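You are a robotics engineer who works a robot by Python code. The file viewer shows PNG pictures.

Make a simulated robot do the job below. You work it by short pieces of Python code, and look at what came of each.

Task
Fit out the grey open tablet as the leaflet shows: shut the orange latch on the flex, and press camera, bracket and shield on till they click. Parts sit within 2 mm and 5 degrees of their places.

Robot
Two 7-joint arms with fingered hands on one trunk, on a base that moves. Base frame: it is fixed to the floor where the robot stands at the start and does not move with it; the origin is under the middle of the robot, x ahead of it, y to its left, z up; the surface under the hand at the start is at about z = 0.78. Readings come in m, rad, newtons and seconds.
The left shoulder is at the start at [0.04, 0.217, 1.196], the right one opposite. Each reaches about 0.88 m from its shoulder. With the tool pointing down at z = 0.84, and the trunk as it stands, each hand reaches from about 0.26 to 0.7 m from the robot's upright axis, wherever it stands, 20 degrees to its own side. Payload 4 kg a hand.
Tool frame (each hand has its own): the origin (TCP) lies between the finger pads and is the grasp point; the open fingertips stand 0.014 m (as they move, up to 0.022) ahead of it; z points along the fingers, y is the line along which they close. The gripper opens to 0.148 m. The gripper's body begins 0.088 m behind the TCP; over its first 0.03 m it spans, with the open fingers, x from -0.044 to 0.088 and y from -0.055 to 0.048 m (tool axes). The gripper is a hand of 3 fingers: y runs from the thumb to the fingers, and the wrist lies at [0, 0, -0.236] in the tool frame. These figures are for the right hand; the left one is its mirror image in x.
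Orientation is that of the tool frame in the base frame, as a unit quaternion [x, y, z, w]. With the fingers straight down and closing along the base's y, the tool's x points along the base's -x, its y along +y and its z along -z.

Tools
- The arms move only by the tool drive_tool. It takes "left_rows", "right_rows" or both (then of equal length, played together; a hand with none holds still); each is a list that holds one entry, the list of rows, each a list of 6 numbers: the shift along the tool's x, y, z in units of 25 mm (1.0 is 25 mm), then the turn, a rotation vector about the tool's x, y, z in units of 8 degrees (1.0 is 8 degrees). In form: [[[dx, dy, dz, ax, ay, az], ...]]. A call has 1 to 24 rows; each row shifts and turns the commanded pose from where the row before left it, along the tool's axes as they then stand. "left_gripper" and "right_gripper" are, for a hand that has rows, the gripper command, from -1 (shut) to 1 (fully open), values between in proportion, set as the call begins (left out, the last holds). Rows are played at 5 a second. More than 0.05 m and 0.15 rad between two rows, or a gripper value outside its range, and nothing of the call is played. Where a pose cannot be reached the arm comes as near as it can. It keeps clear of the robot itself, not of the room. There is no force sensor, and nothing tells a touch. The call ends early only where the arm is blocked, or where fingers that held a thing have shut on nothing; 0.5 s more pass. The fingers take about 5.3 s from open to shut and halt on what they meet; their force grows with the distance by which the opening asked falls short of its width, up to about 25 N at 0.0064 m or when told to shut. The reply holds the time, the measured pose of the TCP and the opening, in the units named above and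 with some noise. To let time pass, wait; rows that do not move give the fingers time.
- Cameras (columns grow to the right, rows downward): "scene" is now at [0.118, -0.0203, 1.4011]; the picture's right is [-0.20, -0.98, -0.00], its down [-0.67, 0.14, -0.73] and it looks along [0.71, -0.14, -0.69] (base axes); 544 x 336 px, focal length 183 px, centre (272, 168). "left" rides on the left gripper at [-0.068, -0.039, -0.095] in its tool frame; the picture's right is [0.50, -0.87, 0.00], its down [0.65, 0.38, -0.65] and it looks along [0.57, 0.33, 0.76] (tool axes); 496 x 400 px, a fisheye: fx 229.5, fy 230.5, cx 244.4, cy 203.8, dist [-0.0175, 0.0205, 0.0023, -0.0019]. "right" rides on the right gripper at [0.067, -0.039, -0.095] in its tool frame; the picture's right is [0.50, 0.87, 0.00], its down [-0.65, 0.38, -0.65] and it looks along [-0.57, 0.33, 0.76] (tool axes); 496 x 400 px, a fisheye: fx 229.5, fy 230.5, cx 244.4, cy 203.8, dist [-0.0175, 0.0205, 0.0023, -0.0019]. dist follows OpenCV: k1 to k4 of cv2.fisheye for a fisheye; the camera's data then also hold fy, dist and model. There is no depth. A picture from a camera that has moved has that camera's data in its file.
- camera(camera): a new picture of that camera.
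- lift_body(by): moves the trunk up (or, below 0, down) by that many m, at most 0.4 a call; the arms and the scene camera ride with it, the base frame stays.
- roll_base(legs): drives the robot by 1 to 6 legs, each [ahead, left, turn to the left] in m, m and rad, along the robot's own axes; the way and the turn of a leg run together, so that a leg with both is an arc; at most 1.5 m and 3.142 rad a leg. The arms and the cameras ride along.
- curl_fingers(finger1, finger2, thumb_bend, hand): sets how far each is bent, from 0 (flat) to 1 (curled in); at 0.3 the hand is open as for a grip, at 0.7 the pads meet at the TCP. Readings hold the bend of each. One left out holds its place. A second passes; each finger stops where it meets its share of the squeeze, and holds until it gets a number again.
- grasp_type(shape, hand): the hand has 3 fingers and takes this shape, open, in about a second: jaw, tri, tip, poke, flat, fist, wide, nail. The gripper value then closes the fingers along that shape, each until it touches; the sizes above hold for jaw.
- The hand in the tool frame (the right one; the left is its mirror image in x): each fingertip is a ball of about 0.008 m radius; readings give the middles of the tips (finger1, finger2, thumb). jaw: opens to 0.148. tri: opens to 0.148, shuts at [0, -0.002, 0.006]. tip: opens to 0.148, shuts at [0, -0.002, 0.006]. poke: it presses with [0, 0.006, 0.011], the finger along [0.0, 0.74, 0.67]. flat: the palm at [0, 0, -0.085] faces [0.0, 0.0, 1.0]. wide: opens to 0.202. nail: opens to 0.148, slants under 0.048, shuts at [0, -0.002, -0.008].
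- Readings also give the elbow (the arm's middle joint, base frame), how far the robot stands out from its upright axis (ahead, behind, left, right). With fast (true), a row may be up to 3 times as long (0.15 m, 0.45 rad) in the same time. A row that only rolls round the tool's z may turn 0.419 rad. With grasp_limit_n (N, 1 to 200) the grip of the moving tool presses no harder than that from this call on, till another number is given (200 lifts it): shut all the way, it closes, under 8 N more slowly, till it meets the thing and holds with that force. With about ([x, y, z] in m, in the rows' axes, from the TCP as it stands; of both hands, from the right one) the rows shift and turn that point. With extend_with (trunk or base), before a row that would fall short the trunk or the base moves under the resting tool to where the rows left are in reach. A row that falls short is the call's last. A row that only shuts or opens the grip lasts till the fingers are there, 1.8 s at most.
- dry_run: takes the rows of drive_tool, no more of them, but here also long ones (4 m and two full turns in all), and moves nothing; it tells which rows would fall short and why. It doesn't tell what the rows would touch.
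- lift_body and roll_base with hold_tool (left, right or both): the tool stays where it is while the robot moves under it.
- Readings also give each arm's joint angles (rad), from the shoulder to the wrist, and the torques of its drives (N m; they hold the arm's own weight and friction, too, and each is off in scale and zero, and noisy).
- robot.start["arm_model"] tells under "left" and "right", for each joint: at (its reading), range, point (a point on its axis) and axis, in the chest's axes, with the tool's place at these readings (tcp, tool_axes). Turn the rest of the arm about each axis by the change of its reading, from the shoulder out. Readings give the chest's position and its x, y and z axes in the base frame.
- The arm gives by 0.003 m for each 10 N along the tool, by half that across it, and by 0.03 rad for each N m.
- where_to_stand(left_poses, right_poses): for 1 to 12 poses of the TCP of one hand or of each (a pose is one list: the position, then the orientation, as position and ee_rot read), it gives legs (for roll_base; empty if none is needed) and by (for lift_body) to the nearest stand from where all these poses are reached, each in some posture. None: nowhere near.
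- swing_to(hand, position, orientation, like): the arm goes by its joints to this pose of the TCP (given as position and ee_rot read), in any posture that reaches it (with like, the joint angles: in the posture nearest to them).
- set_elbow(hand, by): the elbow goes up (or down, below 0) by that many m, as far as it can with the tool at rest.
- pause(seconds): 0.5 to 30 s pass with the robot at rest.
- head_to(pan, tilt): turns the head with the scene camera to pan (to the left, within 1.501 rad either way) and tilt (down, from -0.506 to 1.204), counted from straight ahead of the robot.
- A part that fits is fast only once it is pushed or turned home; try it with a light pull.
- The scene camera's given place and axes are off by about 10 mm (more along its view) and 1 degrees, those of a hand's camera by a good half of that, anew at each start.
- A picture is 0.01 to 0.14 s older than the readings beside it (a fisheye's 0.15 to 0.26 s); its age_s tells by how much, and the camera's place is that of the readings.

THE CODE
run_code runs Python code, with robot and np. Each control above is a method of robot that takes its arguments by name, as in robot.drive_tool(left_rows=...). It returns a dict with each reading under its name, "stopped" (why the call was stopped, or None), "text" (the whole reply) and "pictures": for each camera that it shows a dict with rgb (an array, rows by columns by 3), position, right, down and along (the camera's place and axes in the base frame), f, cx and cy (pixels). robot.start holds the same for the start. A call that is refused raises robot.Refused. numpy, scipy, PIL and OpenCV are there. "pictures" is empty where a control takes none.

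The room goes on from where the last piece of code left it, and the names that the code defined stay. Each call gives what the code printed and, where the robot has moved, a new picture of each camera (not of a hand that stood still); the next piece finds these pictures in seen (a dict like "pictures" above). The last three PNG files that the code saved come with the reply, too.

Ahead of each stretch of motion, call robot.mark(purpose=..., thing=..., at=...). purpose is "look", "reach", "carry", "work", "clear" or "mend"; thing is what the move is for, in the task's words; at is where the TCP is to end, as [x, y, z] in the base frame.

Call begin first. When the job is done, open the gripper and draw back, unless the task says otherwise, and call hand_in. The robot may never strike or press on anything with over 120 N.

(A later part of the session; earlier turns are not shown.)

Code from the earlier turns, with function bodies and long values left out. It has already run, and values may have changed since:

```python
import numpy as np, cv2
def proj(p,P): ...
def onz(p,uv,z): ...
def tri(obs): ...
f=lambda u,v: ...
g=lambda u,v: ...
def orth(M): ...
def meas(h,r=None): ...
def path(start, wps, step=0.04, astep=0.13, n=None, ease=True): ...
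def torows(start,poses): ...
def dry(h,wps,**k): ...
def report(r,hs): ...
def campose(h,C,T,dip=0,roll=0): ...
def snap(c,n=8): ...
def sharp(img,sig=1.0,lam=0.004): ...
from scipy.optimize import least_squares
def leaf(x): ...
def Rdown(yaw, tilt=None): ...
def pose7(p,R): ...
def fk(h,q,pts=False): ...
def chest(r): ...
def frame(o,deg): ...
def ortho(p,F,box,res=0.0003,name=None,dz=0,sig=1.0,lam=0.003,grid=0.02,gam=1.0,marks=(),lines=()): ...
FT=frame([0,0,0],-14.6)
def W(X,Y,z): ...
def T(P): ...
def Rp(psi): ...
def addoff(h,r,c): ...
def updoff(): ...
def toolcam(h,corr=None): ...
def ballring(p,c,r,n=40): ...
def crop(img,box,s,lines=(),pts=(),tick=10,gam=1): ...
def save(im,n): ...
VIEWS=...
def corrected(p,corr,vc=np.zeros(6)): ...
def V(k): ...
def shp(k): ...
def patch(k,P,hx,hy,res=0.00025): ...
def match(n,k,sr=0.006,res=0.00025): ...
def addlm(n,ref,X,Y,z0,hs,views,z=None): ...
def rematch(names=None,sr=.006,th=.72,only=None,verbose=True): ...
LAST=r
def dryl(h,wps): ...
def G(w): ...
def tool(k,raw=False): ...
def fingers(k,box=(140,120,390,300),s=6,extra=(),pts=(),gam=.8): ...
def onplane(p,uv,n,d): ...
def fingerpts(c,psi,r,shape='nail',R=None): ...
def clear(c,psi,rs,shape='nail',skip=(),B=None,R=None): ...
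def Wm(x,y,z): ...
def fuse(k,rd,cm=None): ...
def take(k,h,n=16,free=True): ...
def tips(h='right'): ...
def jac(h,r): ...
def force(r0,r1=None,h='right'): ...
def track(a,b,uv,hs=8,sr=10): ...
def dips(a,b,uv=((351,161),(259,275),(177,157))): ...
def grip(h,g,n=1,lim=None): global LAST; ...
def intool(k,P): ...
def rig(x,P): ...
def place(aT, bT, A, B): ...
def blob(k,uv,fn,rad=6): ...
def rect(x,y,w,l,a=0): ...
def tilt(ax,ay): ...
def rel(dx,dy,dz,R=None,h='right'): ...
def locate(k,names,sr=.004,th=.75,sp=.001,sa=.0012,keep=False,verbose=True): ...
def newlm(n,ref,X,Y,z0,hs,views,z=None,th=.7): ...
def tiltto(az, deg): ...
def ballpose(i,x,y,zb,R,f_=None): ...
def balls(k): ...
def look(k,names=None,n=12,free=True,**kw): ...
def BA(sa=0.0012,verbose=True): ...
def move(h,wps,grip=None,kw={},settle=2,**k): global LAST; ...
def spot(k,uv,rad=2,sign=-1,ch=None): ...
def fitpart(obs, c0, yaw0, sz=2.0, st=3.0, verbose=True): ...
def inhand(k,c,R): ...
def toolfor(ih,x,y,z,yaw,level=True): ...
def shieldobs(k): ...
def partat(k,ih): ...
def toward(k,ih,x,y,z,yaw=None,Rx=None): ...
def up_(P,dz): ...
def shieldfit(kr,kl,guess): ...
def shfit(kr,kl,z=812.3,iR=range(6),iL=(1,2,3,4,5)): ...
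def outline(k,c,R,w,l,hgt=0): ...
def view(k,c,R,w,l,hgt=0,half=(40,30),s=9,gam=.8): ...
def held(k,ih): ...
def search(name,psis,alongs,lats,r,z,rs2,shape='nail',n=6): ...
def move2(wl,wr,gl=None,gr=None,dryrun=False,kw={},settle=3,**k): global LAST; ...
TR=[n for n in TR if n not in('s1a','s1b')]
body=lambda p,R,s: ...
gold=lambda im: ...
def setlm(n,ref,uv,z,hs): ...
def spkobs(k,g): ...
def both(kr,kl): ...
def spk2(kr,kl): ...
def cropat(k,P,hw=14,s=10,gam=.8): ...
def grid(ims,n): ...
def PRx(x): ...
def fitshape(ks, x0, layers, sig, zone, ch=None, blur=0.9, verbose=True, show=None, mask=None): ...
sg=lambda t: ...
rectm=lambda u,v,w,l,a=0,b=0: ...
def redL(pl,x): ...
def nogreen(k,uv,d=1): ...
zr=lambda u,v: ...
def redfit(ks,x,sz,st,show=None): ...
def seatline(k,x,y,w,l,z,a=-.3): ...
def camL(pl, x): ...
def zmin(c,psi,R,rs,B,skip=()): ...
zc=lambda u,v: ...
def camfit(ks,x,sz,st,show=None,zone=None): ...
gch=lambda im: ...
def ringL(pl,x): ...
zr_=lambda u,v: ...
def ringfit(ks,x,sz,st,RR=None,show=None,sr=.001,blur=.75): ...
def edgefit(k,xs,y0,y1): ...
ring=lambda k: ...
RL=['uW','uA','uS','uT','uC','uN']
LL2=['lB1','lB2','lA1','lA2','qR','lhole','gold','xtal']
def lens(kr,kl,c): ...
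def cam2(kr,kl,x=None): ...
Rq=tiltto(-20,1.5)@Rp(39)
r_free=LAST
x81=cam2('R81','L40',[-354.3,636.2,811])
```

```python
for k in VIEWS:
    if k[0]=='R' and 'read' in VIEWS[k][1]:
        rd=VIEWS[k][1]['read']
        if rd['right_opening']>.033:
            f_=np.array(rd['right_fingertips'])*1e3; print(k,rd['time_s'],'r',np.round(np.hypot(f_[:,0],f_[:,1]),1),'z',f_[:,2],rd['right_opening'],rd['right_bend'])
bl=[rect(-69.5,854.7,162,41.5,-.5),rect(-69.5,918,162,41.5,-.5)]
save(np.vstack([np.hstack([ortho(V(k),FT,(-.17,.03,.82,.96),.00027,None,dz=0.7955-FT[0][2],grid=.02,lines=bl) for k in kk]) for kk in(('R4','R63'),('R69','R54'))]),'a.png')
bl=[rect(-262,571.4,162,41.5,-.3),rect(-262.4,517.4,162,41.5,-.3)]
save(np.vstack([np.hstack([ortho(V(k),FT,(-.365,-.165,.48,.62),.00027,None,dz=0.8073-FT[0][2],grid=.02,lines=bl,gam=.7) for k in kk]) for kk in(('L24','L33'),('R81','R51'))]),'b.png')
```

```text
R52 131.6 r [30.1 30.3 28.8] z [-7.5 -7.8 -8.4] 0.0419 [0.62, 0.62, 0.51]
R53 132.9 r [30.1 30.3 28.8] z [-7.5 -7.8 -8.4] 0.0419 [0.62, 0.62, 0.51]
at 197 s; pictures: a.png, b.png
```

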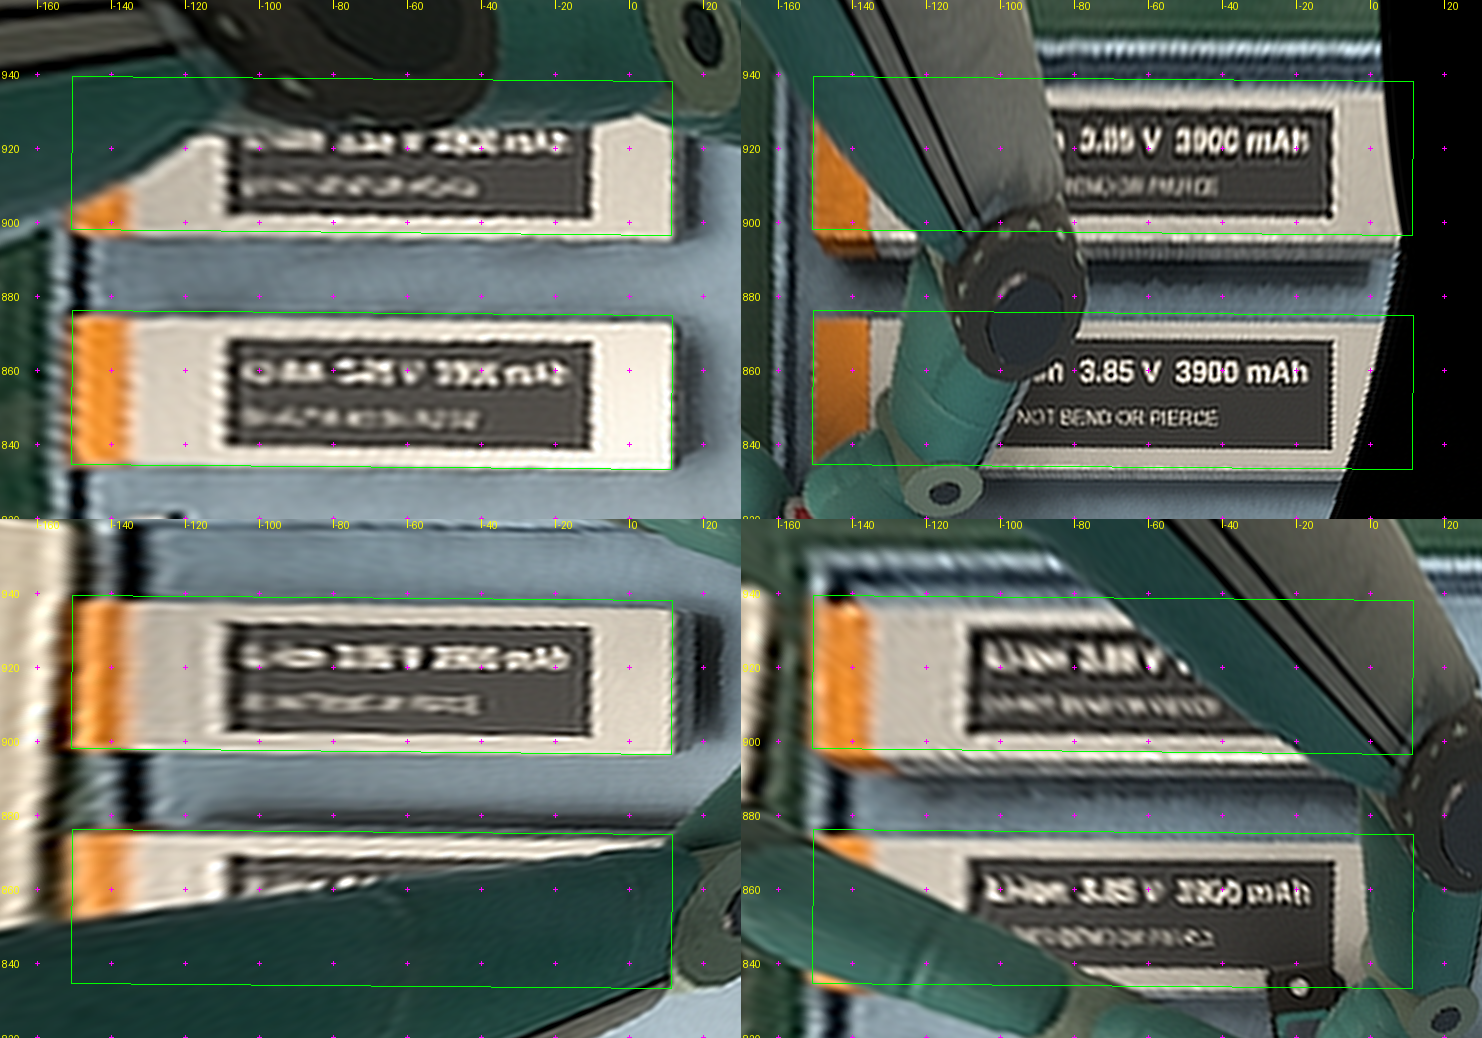

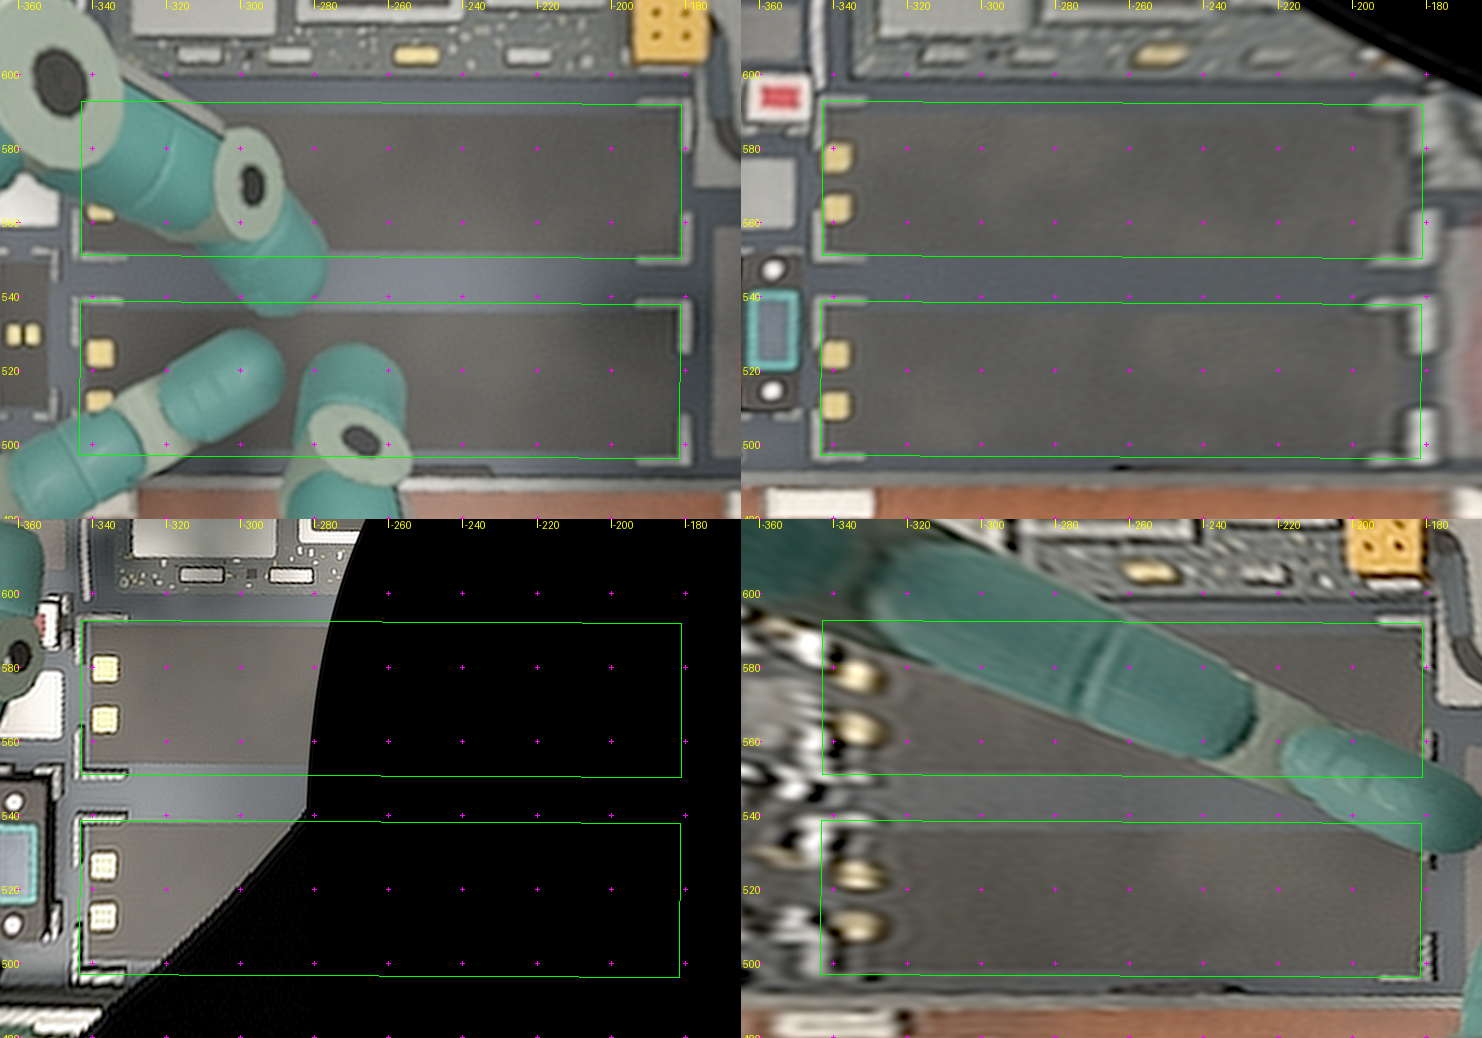

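```python
Rb=Rp(29.6)
wps=[rel(4,0,26),(Wm(-170,680,858),Rp(34)),(Wm(-80,800,852),Rb),(Wm(-69.5,860,832),Rb),(Wm(-69.5,863.5,820),Rb)]
r=dry('right',wps,n=16)
if 'every row' in r['text']:
    robot.mark(purpose='reach',thing='battery',at=[float(x) for x in Wm(-69.5,863.5,795)])
    move('right',wps,grip=G(0.068),n=16,settle=4); r_free=LAST; tips()
    look('R82',TR+['t_b11','t_b10','t_bt2'],sp=.002,sa=.002); take('L41','left'); locate('L41',LL2,sp=.002,sa=.002); print(balls('R82'))
    save(fingers('R82',(0,0,496,400),3),'a.png')
```

```text
every row is in reach
right fingertips at the last pose, as now bent (base frame): [[0.829, -0.144, 0.828], [0.869, -0.133, 0.829], [0.858, -0.173, 0.828]]
t 201.4 stopped None
right [ 0.8517 -0.1497  0.8206] err mm [-1.4  0.7  0.6] rot err deg [ 0.24 -0.08 -0.05] open 0.0686 q [1.347, 0.981, -1.395, 1.398, -2.281, 1.857, 1.637] tq [17.51, 3.56, 6.21, 0.82, -0.13, 0.1, -0.13]
tips r [42.1 41.3 42.1] z [4.4 3.9 4.8] bend [0.52, 0.52, 0.49] open 0.0686
R82 cam [-70.1 863.1 821.7] read [-69.8 863.1 820.3] cmd [-69.5 863.5 820. ] rot [-0.01  0.3   0.  ]
R82 tool [-68.12 862.95 819.88] vc [ 1.5 -0.4 -0.7] [-2.9 -0.8  0.4] ['t_b1r', 't_b1l', 't_bt2'] rms 0.24
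L41 cam [-452.3  494.7  833.2] read [-450.2  495.4  832.4] cmd [-448.3  493.3  834.8] rot [-0.21 -0.01 -0.13]
L41 tool [-450.26  496.23  833.14] vc [1.2 1.2 0.2] [ 0.5 -0.4 -0.8] ['lB1', 'lB2', 'lA1', 'lA2', 'qR', 'lhole', 'gold', 'xtal'] rms 0.07
[[ -68.5  820.9  807.4]
 [-104.   883.4  808.1]
 [ -31.3  883.3  807. ]]
at 201 s; pictures: scene, right, a.png
```

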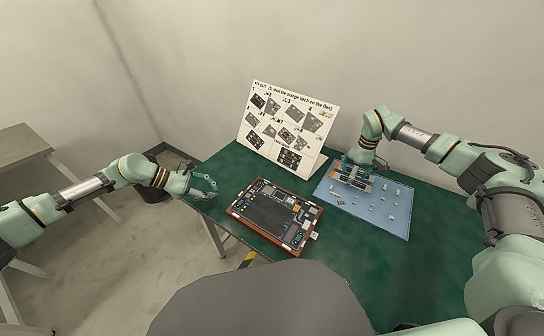

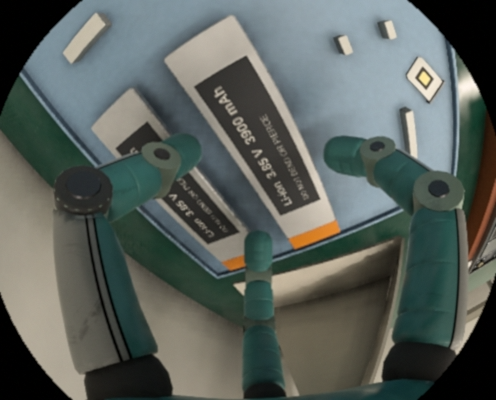

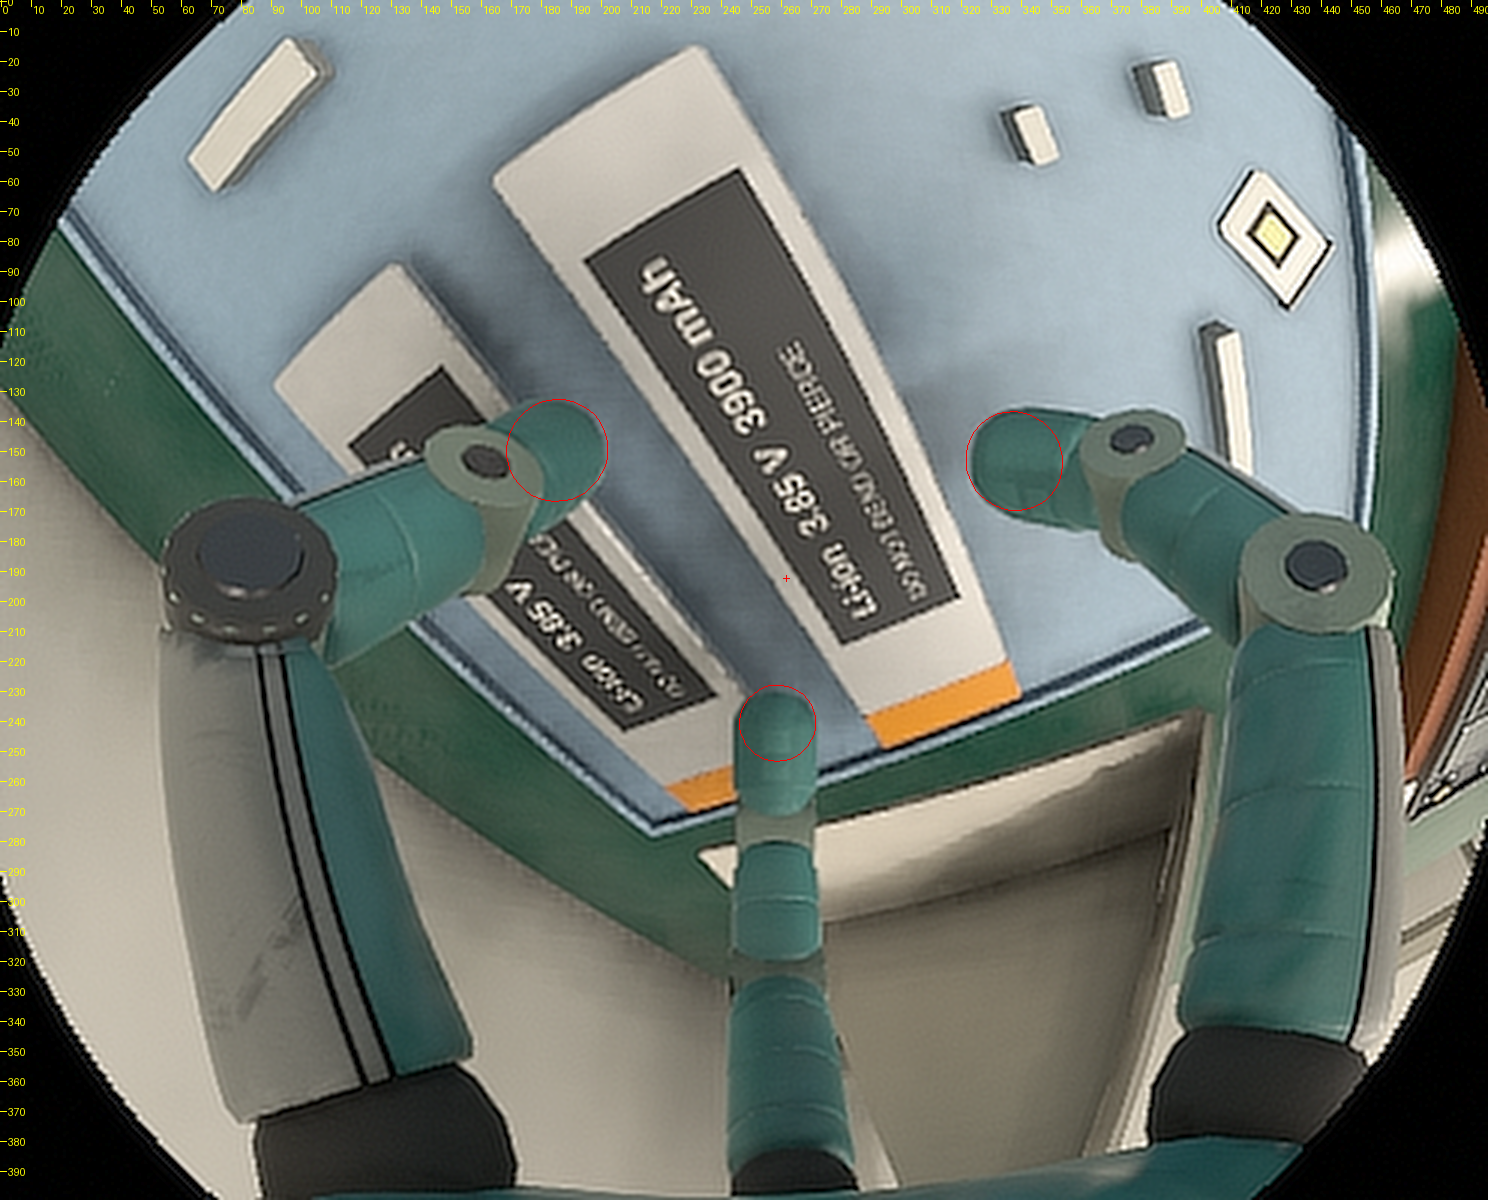

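```python
from scipy.ndimage import map_coordinates, gaussian_filter1d
def fingermask(k,grow=1.25):
    h,p=VIEWS[k]; m=np.zeros((400,496),np.uint8)
    im=p['avg'].astype(float); m|=(((im[...,1]-im[...,0])>16)&((im[...,1]-im[...,2])>-6)).astype(np.uint8)
    m|=(im.sum(2)<12).astype(np.uint8); return cv2.dilate(m,np.ones((5,5),np.uint8))
def batE(s):
    # s: label x0,x1,half width, orange edge x ; (a,b,outward normal,channel,sign of the step along the normal)
    x0,x1,w,xo=s[:4]
    return [((x0+2,w),(x1-2,w),(0,1),0,1),((x0+2,-w),(x1-2,-w),(0,-1),0,1),((x1,-w+2),(x1,w-2),(1,0),0,1),((x0,-w+2),(x0,w-2),(-1,0),0,1),((xo,-17),(xo,17),(-1,0),1,1)]
def edgeobs(k,x,E,sr=2.5,step=2.,th=10):
    c,R=PRx(x); p=V(k); im=shp(k).astype(float); chs=[im.mean(2),im[...,0]-im[...,2]]; fm=fingermask(k); out=[]
    for i,(a,b,n,ci,sgn) in enumerate(E(x[6:])):
        a,b,n=map(np.array,(a,b,n)); N=max(3,int(np.linalg.norm(b-a)/step))
        for t in np.linspace(0,1,N):
            q=a+(b-a)*t; f=lambda q:proj(p,c+R@np.r_[q,0]/1e3); u=f(q); tg=f(q+(b-a)/np.linalg.norm(b-a)*.5)-u; nn=np.array([-tg[1],tg[0]])/np.linalg.norm(tg)
            if nn@(f(q+n*.5)-u)<0: nn=-nn
            if not(5<u[0]<490 and 5<u[1]<394) or fm[int(u[1]),int(u[0])]: continue
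            s=np.arange(-sr-1,sr+1.01,.1); tg/=np.linalg.norm(tg)
            pr=np.mean([map_coordinates(chs[ci],[u[1]+s*nn[1]+o*tg[1],u[0]+s*nn[0]+o*tg[0]],order=1) for o in(-1,0,1)],0)
            g=sgn*gaussian_filter1d(pr,6,order=1)[10:-10]*10; j=g.argmax()
            if 0<j<len(g)-1 and g[j]>th: out.append((i,t,u+s[10+j]*nn,nn))
    return out
def efit(ks,x0,sig,E=batE,srs=(4,2,1.5),show=None,verbose=True,extra=None):
    x0=np.array(x0,float); x=x0.copy(); sig=np.array(sig,float); vv={k:V(k) for k in ks}
    for sr in srs:
        ob={k:edgeobs(k,x,E,sr) for k in ks}; ob={k:[np.array(z) for z in zip(*o)] for k,o in ob.items() if o}
        def res(x,k):
            c,R=PRx(x); Ed=E(x[6:]); A=np.array([e[0] for e in Ed]); B=np.array([e[1] for e in Ed]); i,t,u,nn=ob[k]
            q=A[i]+(B[i]-A[i])*t[:,None]; return ((proj(vv[k],c+np.c_[q,np.zeros(len(q))]@R.T/1e3)-u)*nn).sum(1)
        o=least_squares(lambda x:np.r_[np.concatenate([(lambda r:r/np.sqrt(1+(r/2)**2))(res(x,k)/.3) for k in ob]),(x-x0)/sig],x,x_scale=np.minimum(sig,1)); x=o.x
    if verbose: print('efit',np.round(x,2),{k:(len(ob[k][0]),round(float(np.median(np.abs(res(x,k)))),2)) for k in ob},'sd',np.round(np.sqrt(np.diag(np.linalg.inv(o.jac.T@o.jac)))[:6],2))
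    return x
xb=efit(['R82','R63','R60','R4'],[-69.5,854,795.5,0,0,-.5,-39,59,14.3,-66],[.001,3,2,.01,.01,2,3,3,2,3]); BS=xb[6:]
xb1=efit(['R82'],xb,[3,3,.01,.01,.01,2]+[.001]*4)
xb2=efit(['R82','R69'],np.r_[-69.5,917.3,xb[2:]],[3,3,.01,.01,.01,2]+[.001]*4)
def boxpts(x,l,w,dz=0): c,R=PRx(x); t=np.linspace(-1,1,21); q=np.vstack([np.c_[t*l/2,t*0+w/2],np.c_[t*0+l/2,-t*w/2],np.c_[-t*l/2,t*0-w/2],np.c_[t*0-l/2,t*w/2]]); return c+np.c_[q,np.full(len(q),dz)]@R.T/1e3
ortho(V('R82'),FT,(-.16,.02,.825,.945),.00012,'a.png',dz=xb[2]/1e3-FT[0][2],grid=.01,lines=[T(boxpts(x_,162,40)) for x_ in(xb1,xb2)]);
ortho(V('R82'),FT,(-.09,-.04,.72,.765),.00006,'b.png',dz=.7849-FT[0][2],grid=.005);
```

```text
efit [-69.5  853.78 795.57  -0.     0.    -0.5  -40.03  59.13  14.79 -66.07] {'R82': (135, 0.1), 'R63': (102, 0.2), 'R60': (96, 0.1), 'R4': (135, 0.1)} sd [0.   0.02 0.03 0.01 0.01 0.03]
efit [-69.4  853.74 795.57  -0.     0.    -0.51 -40.03  59.13  14.79 -66.07] {'R82': (135, 0.1)} sd [0.04 0.02 0.01 0.01 0.01 0.04]
efit [-69.39 916.56 795.56  -0.     0.    -0.25 -40.03  59.13  14.79 -66.07] {'R82': (97, 0.27), 'R69': (135, 0.2)} sd [0.04 0.03 0.01 0.01 0.01 0.06]
at 201 s; pictures: a.png, b.png
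```

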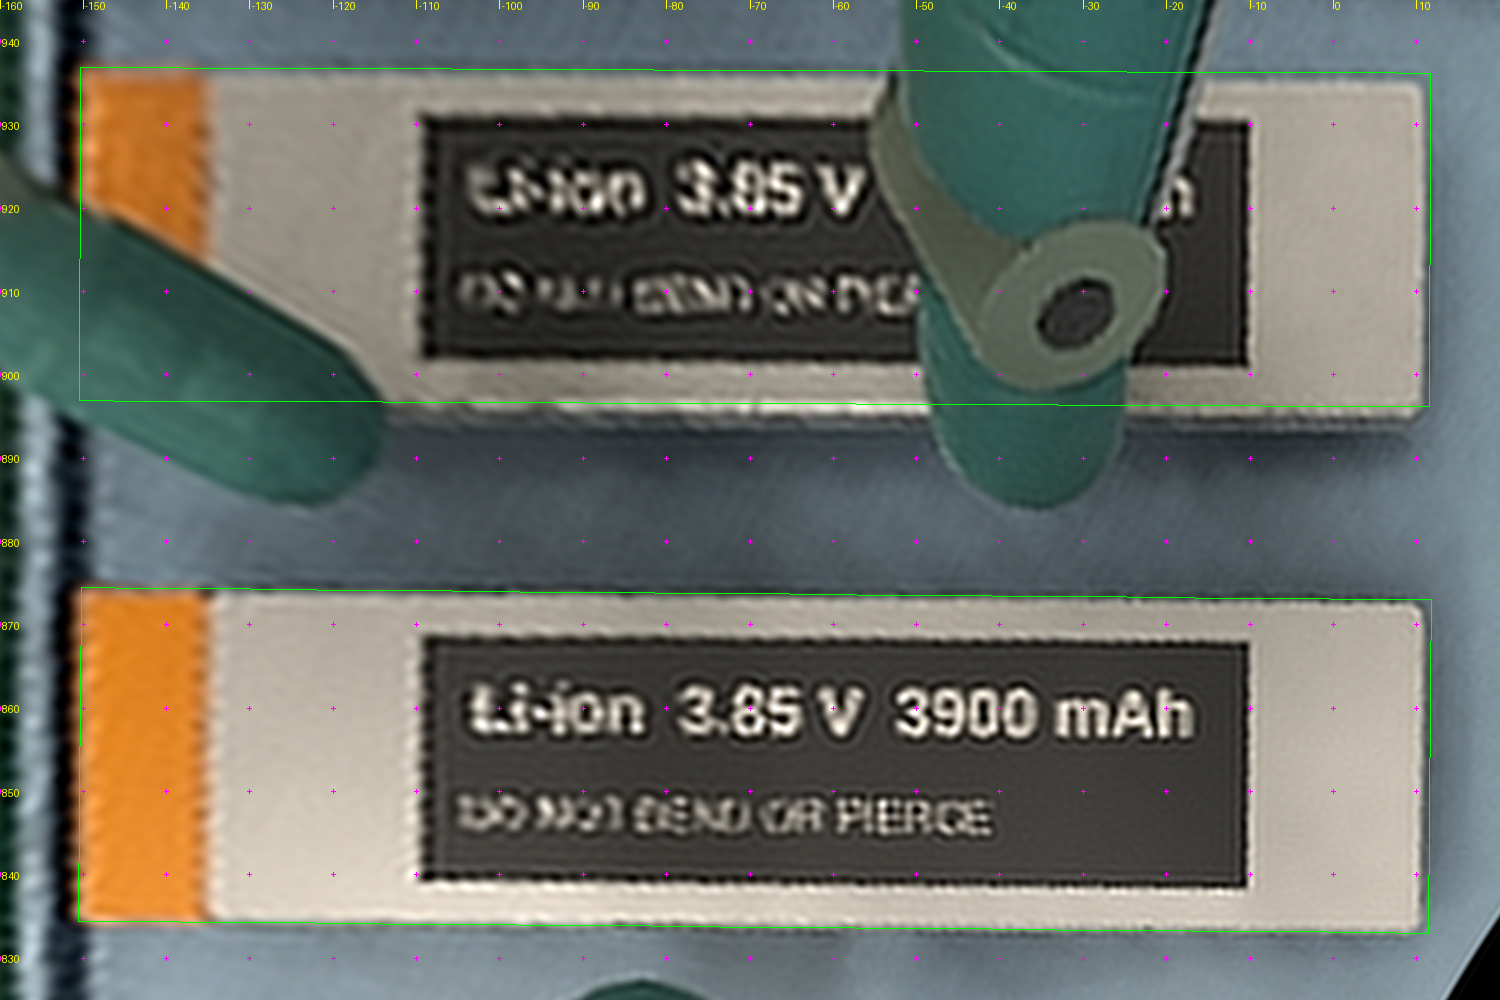

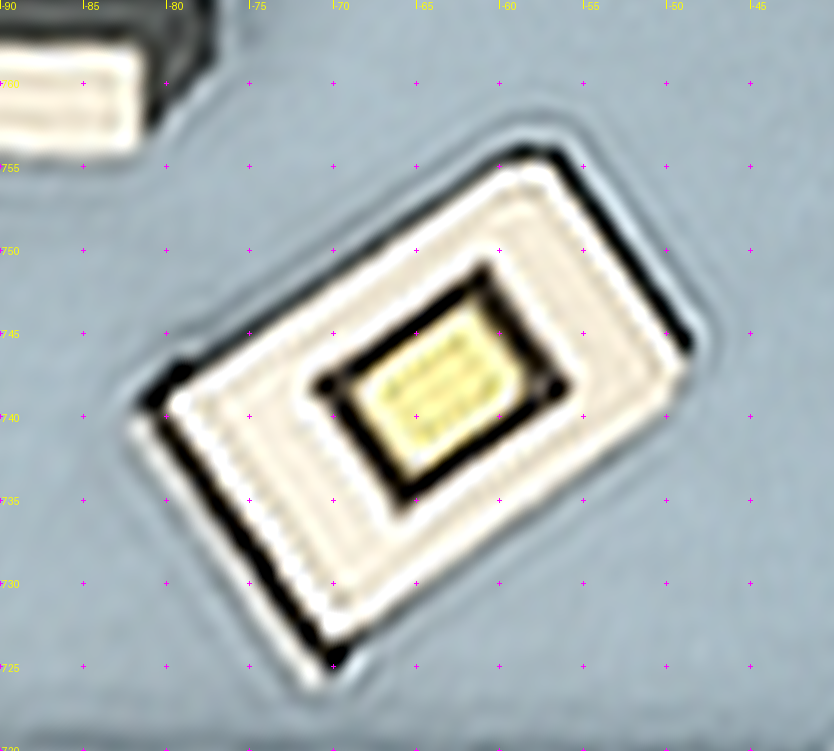

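```python
BS=np.array([-40.03+.55,59.13+.55,14.79,-66.07+.55]); xb1=np.r_[-69.95,853.75,795.57,0,0,-.5,BS]; xb2=np.r_[-69.95,916.4,795.57,0,0,-.45,BS]
for n,(x,y,z,hs) in {'v8':(-27.5,790.3,.791,(7,5)),'v9':(-27.5,761.3,.791,(7,5)),'vb1':(54,903,.791,(8,19)),'vb10':(-88,762.5,.791,(12,5)),'vb2':(-5,916,.7956,(18,22))}.items(): addlm(n,'R82',x,y,z,hs,[])
TRb=['v8','v9','vb1','vb10','vb2','t_b11','t_b10']
Rb=Rp(89.5); wps=[(Wm(-70.5,844.6,814),Rb)]
r=dry('right',wps,n=12)
LAST=robot.grasp_type(shape='jaw',hand='right'); tips()
move('right',wps,grip=G(0.066),n=12,settle=4); r_free=LAST; tips()
look('R83',TRb,sp=.002,sa=.002); print(balls('R83'))
efit(['R83'],xb1,[3,3,.01,.01,.01,2]+[.001]*4); efit(['R83'],xb1,[3,3,3,.3,.3,2]+[.001]*4)
save(fingers('R83',(0,0,496,400),3),'a.png')
```

```text
every row is in reach
right fingertips at the last pose, as now bent (base frame): [[0.804, -0.175, 0.81], [0.823, -0.104, 0.811], [0.875, -0.155, 0.81]]
tips r [80.7 81.3 80.8] z [6.  5.8 6.6] bend [0.31, 0.31, 0.32] open 0.1403
t 205.6 stopped None
right [ 0.8337 -0.1436  0.8148] err mm [-1.4  1.1  0.8] rot err deg [ 0.55 -0.15  0.24] open 0.0665 q [1.408, 1.007, -1.525, 1.487, -2.196, 1.759, 0.707] tq [16.93, 3.66, 6.22, -0.17, -0.07, 0.13, -0.23]
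tips r [40.  40.3 41.5] z [5.2 6.2 5.9] bend [0.52, 0.52, 0.52] open 0.0665
R83 cam [-70.2 844.2 813.3] read [-71.2 844.2 814.5] cmd [-70.5 844.6 814. ] rot [0.07 0.37 0.19]
R83 tool [-70.01 844.4  813.64] vc [ 0.6  0.1 -0.2] [ 0.  -0.2  0.2] ['vb10', 't_b11', 't_b10'] rms 0.05
[[ -35.   825.1  800.2]
 [-104.9  824.2  799.6]
 [ -69.3  885.9  799.8]]
efit [-69.98 853.71 795.57  -0.     0.    -0.67 -39.48  59.68  14.79 -65.52] {'R83': (135, 0.1)} sd [0.06 0.02 0.01 0.01 0.01 0.04]
efit [-69.52 853.85 796.08   0.18  -0.01  -0.66 -39.48  59.68  14.79 -65.52] {'R83': (135, 0.1)} sd [0.04 0.03 0.1  0.19 0.11 0.05]
at 206 s; pictures: scene, right, a.png
```

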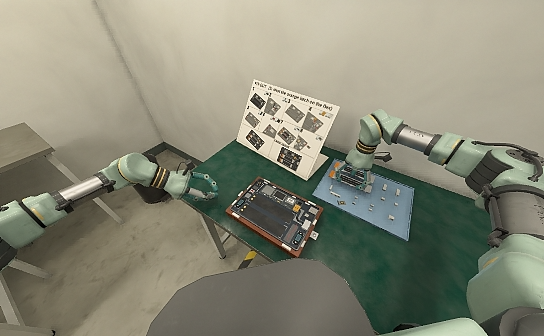

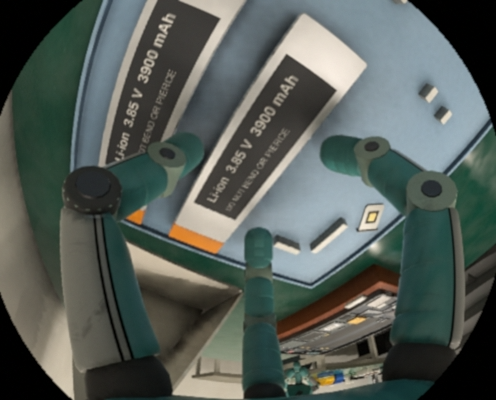

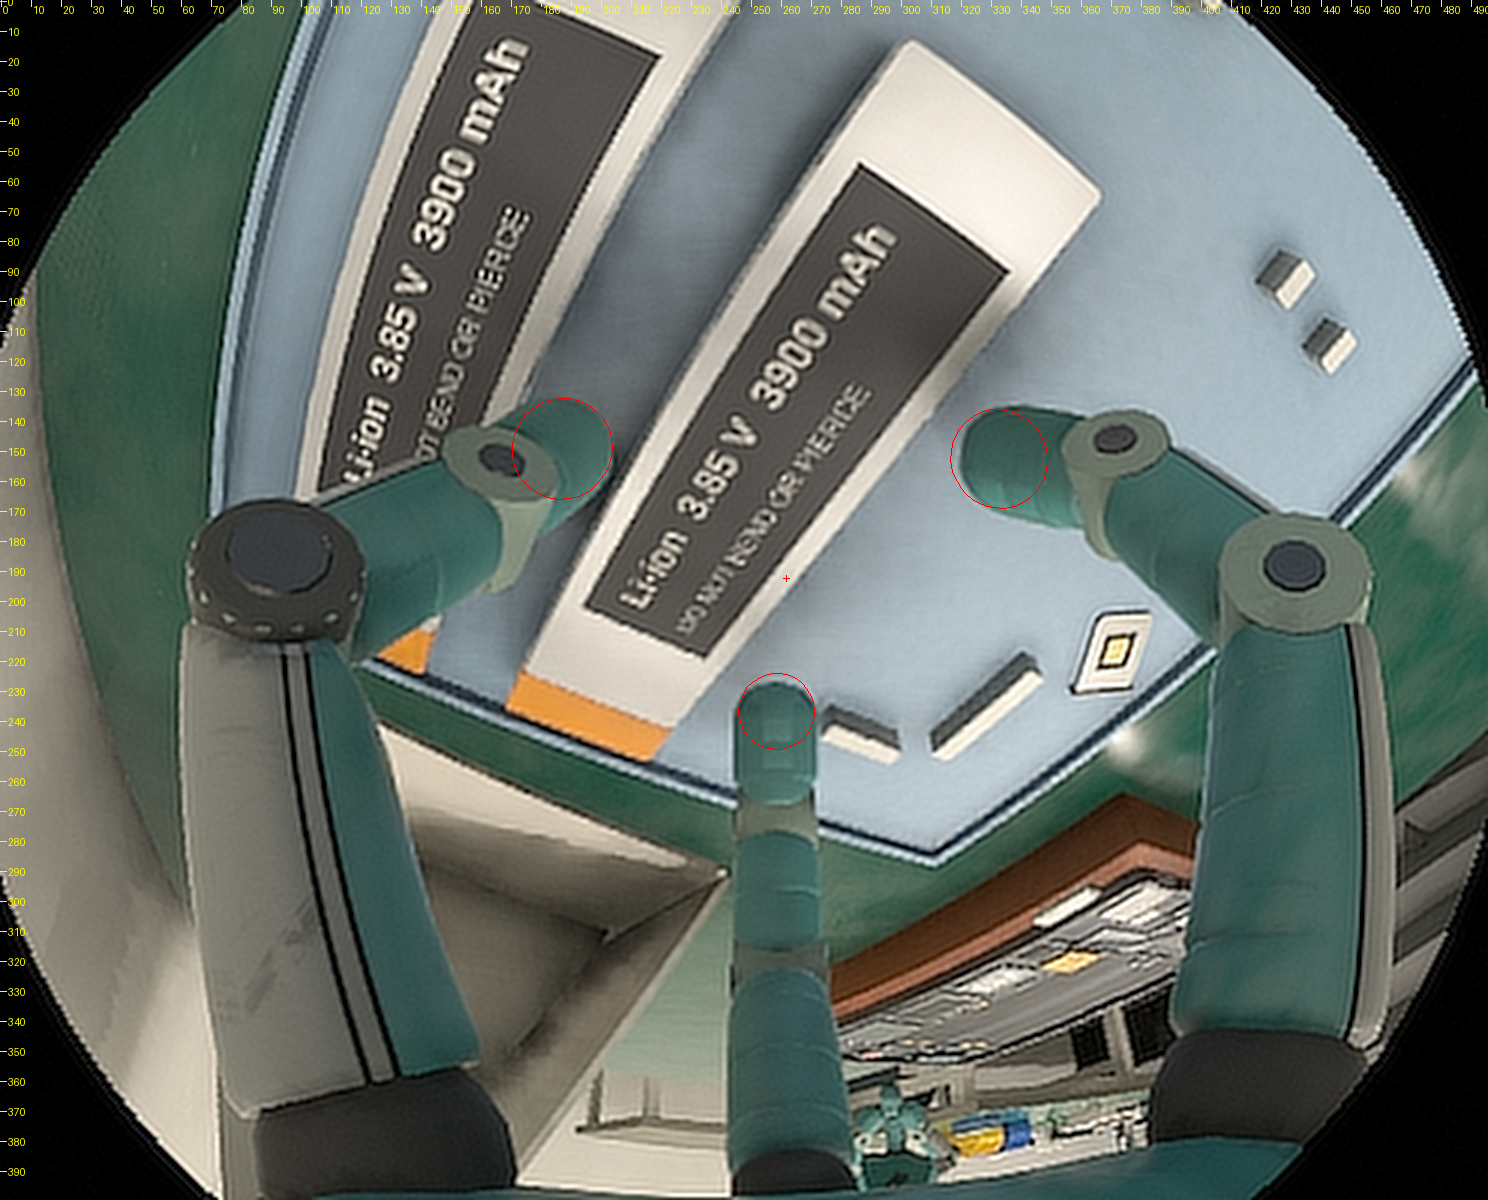

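```python
move('right',[rel(0,0,-9.8)],n=3,settle=1)
grip('right',-1,3,10)
look('R84',TRb,sp=.002,sa=.002); print(balls('R84')); force(r_free)
FR=[3,3,3,3,3,3]+[.001]*4
x84=efit(['R84'],xb1,[3,3,.01,.01,.01,2]+[.001]*4); efit(['R84'],xb1,FR)
save(fingers('R84',(120,100,400,300),5),'a.png')
```

```text
t 206.5 stopped None
right [ 0.8331 -0.1435  0.8042] err mm [-2.   1.2  0. ] rot err deg [ 0.39 -0.13  0.15] open 0.0665 q [1.388, 1.0, -1.522, 1.478, -2.196, 1.737, 0.717] tq [16.18, 3.03, 6.43, 0.26, -0.11, -0.06, -0.11]
t 210.5 stopped None
right [ 0.8337 -0.1423  0.8047] err mm [-1.4  2.4  0.5] rot err deg [ 0.37 -0.29  0.15] open 0.0299 q [1.386, 1.0, -1.524, 1.48, -2.196, 1.737, 0.719] tq [16.07, 4.17, 5.96, -0.99, -0.72, -0.51, -0.21]
tips r [ 7.   6.5 34. ] z [4.5 5.1 4.1] bend [0.71, 0.71, 0.54] open 0.0299
R84 cam [-72.3 842.  804.4] read [-72.4 843.8 804.4] cmd [-70.5 844.6 804.2] rot [0.1  0.4  0.21]
R84 tool [-71.41 842.65 803.99] vc [ 0.1 -0.9 -0.3] [-0.9  0.1 -0.6] ['v8', 'v9', 'vb10', 't_b11', 't_b10'] rms 0.29
[[-64.9 840.2 791.4]
 [-77.3 839.7 790.9]
 [-70.5 876.6 791.9]]
force on hand [ 0.8 -3.3  3.1] resid [-0.3   0.27  0.16  0.03  0.02 -0.02  0.02]
efit [-70.57 855.22 795.57  -0.    -0.    -1.21 -39.48  59.68  14.79 -65.52] {'R84': (6, 0.41)} sd [0.41 1.19 0.01 0.01 0.01 1.82]
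efit [-68.45 856.69 797.62  -1.71  -0.    -0.12 -39.48  59.68  14.79 -65.52] {'R84': (24, 0.17)} sd [0.09 0.18 0.83 2.87 0.71 0.24]
at 211 s; pictures: scene, right, a.png
```

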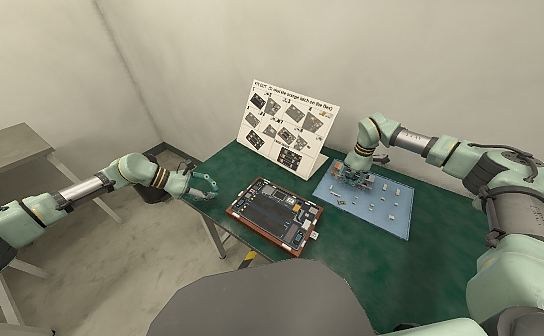

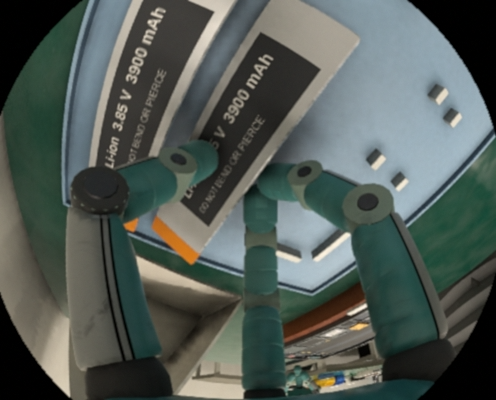

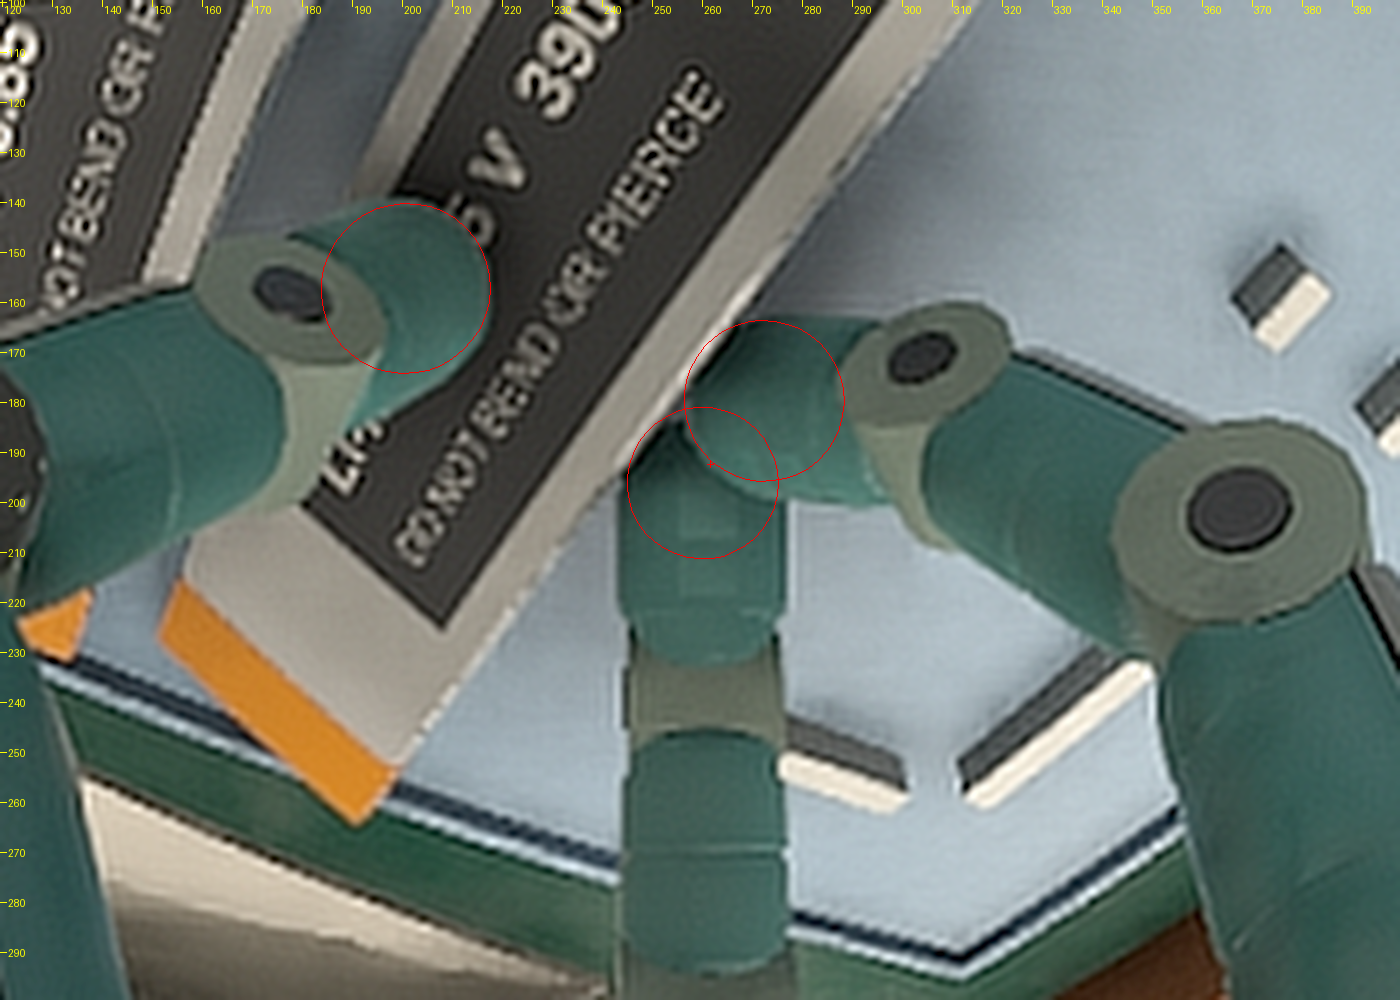

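```python
x0_,x1_,w_,xo_=BS
def batpts(k,d,x):
    M={'nl':(x0_,-w_),'fl':(x0_,w_),'nr':(x1_,-w_),'fr':(x1_,w_),'onl':(-80.6,-19.9),'ofl':(-80.6,19.9),'onr':(80.6,-19.9),'ofr':(80.6,19.9)}; p=V(k)
    o=least_squares(lambda x:np.concatenate([proj(p,PRx(x)[0]+PRx(x)[1]@np.r_[M[n],0]/1e3)-u for n,u in d.items()]),x); print(np.round(o.x,1),np.round(o.fun,1)); return o.x
x_=batpts('R84',{'nl':(207.5,225),'fl':(180,200),'nr':(319,69),'fr':(260,33),'onl':(190.5,263.5),'ofl':(150.5,226)},[-70,860,797,-20,0,0])
x84=efit(['R84'],np.r_[x_,BS],FR); c,R=PRx(x84)
for q in[(0,-19.9,0),(0,-19.9,-4.3),(0,19.9,0),(0,19.9,-4.3),(-80,19.9,-4.3),(80,19.9,-4.3)]: print(q,np.round(T(c+R@np.array(q)/1e3)*1e3,1))
efit(['R84'],xb2,FR)
save(fingers('R84',(0,0,496,400),3,extra=[proj(V('R84'),boxpts(x84,161.3,39.8))]),'a.png')
save(np.vstack([np.hstack([ortho(V(k),FT,(-.17,.04,.81,.95),.00028,None,dz=z-FT[0][2],grid=.02,gam=.6) for k in kk]) for kk,z in((('R53','R62'),.7829),(('R71','R45'),.7829))]),'b.png')
```

```text
[-69.2 867.7 795.7 -29.5  -0.3  -0.1] [ 1.7  1.7 -6.  -6.4  0.1  0.9 -0.1  0.6  1.5  1.9  3.   1.3]
efit [-68.5  868.58 796.53 -26.66   0.14  -0.64 -39.48  59.68  14.79 -65.52] {'R84': (114, 0.01)} sd [0.04 0.03 0.1  0.26 0.11 0.04]
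(0, -19.9, 0) [-68.7 850.8 805.5]
(0, -19.9, -4.3) [-68.7 848.9 801.6]
(0, 19.9, 0) [-68.3 886.4 787.6]
(0, 19.9, -4.3) [-68.3 884.4 783.8]
(-80, 19.9, -4.3) [-148.3  885.3  783.6]
(80, 19.9, -4.3) [ 11.7 883.6 784. ]
efit [-69.56 916.4  795.81   0.12  -0.11  -0.69 -39.48  59.68  14.79 -65.52] {'R84': (81, 0.01)} sd [0.12 0.37 1.45 2.6  0.29 0.1 ]
at 211 s; pictures: a.png, b.png
```

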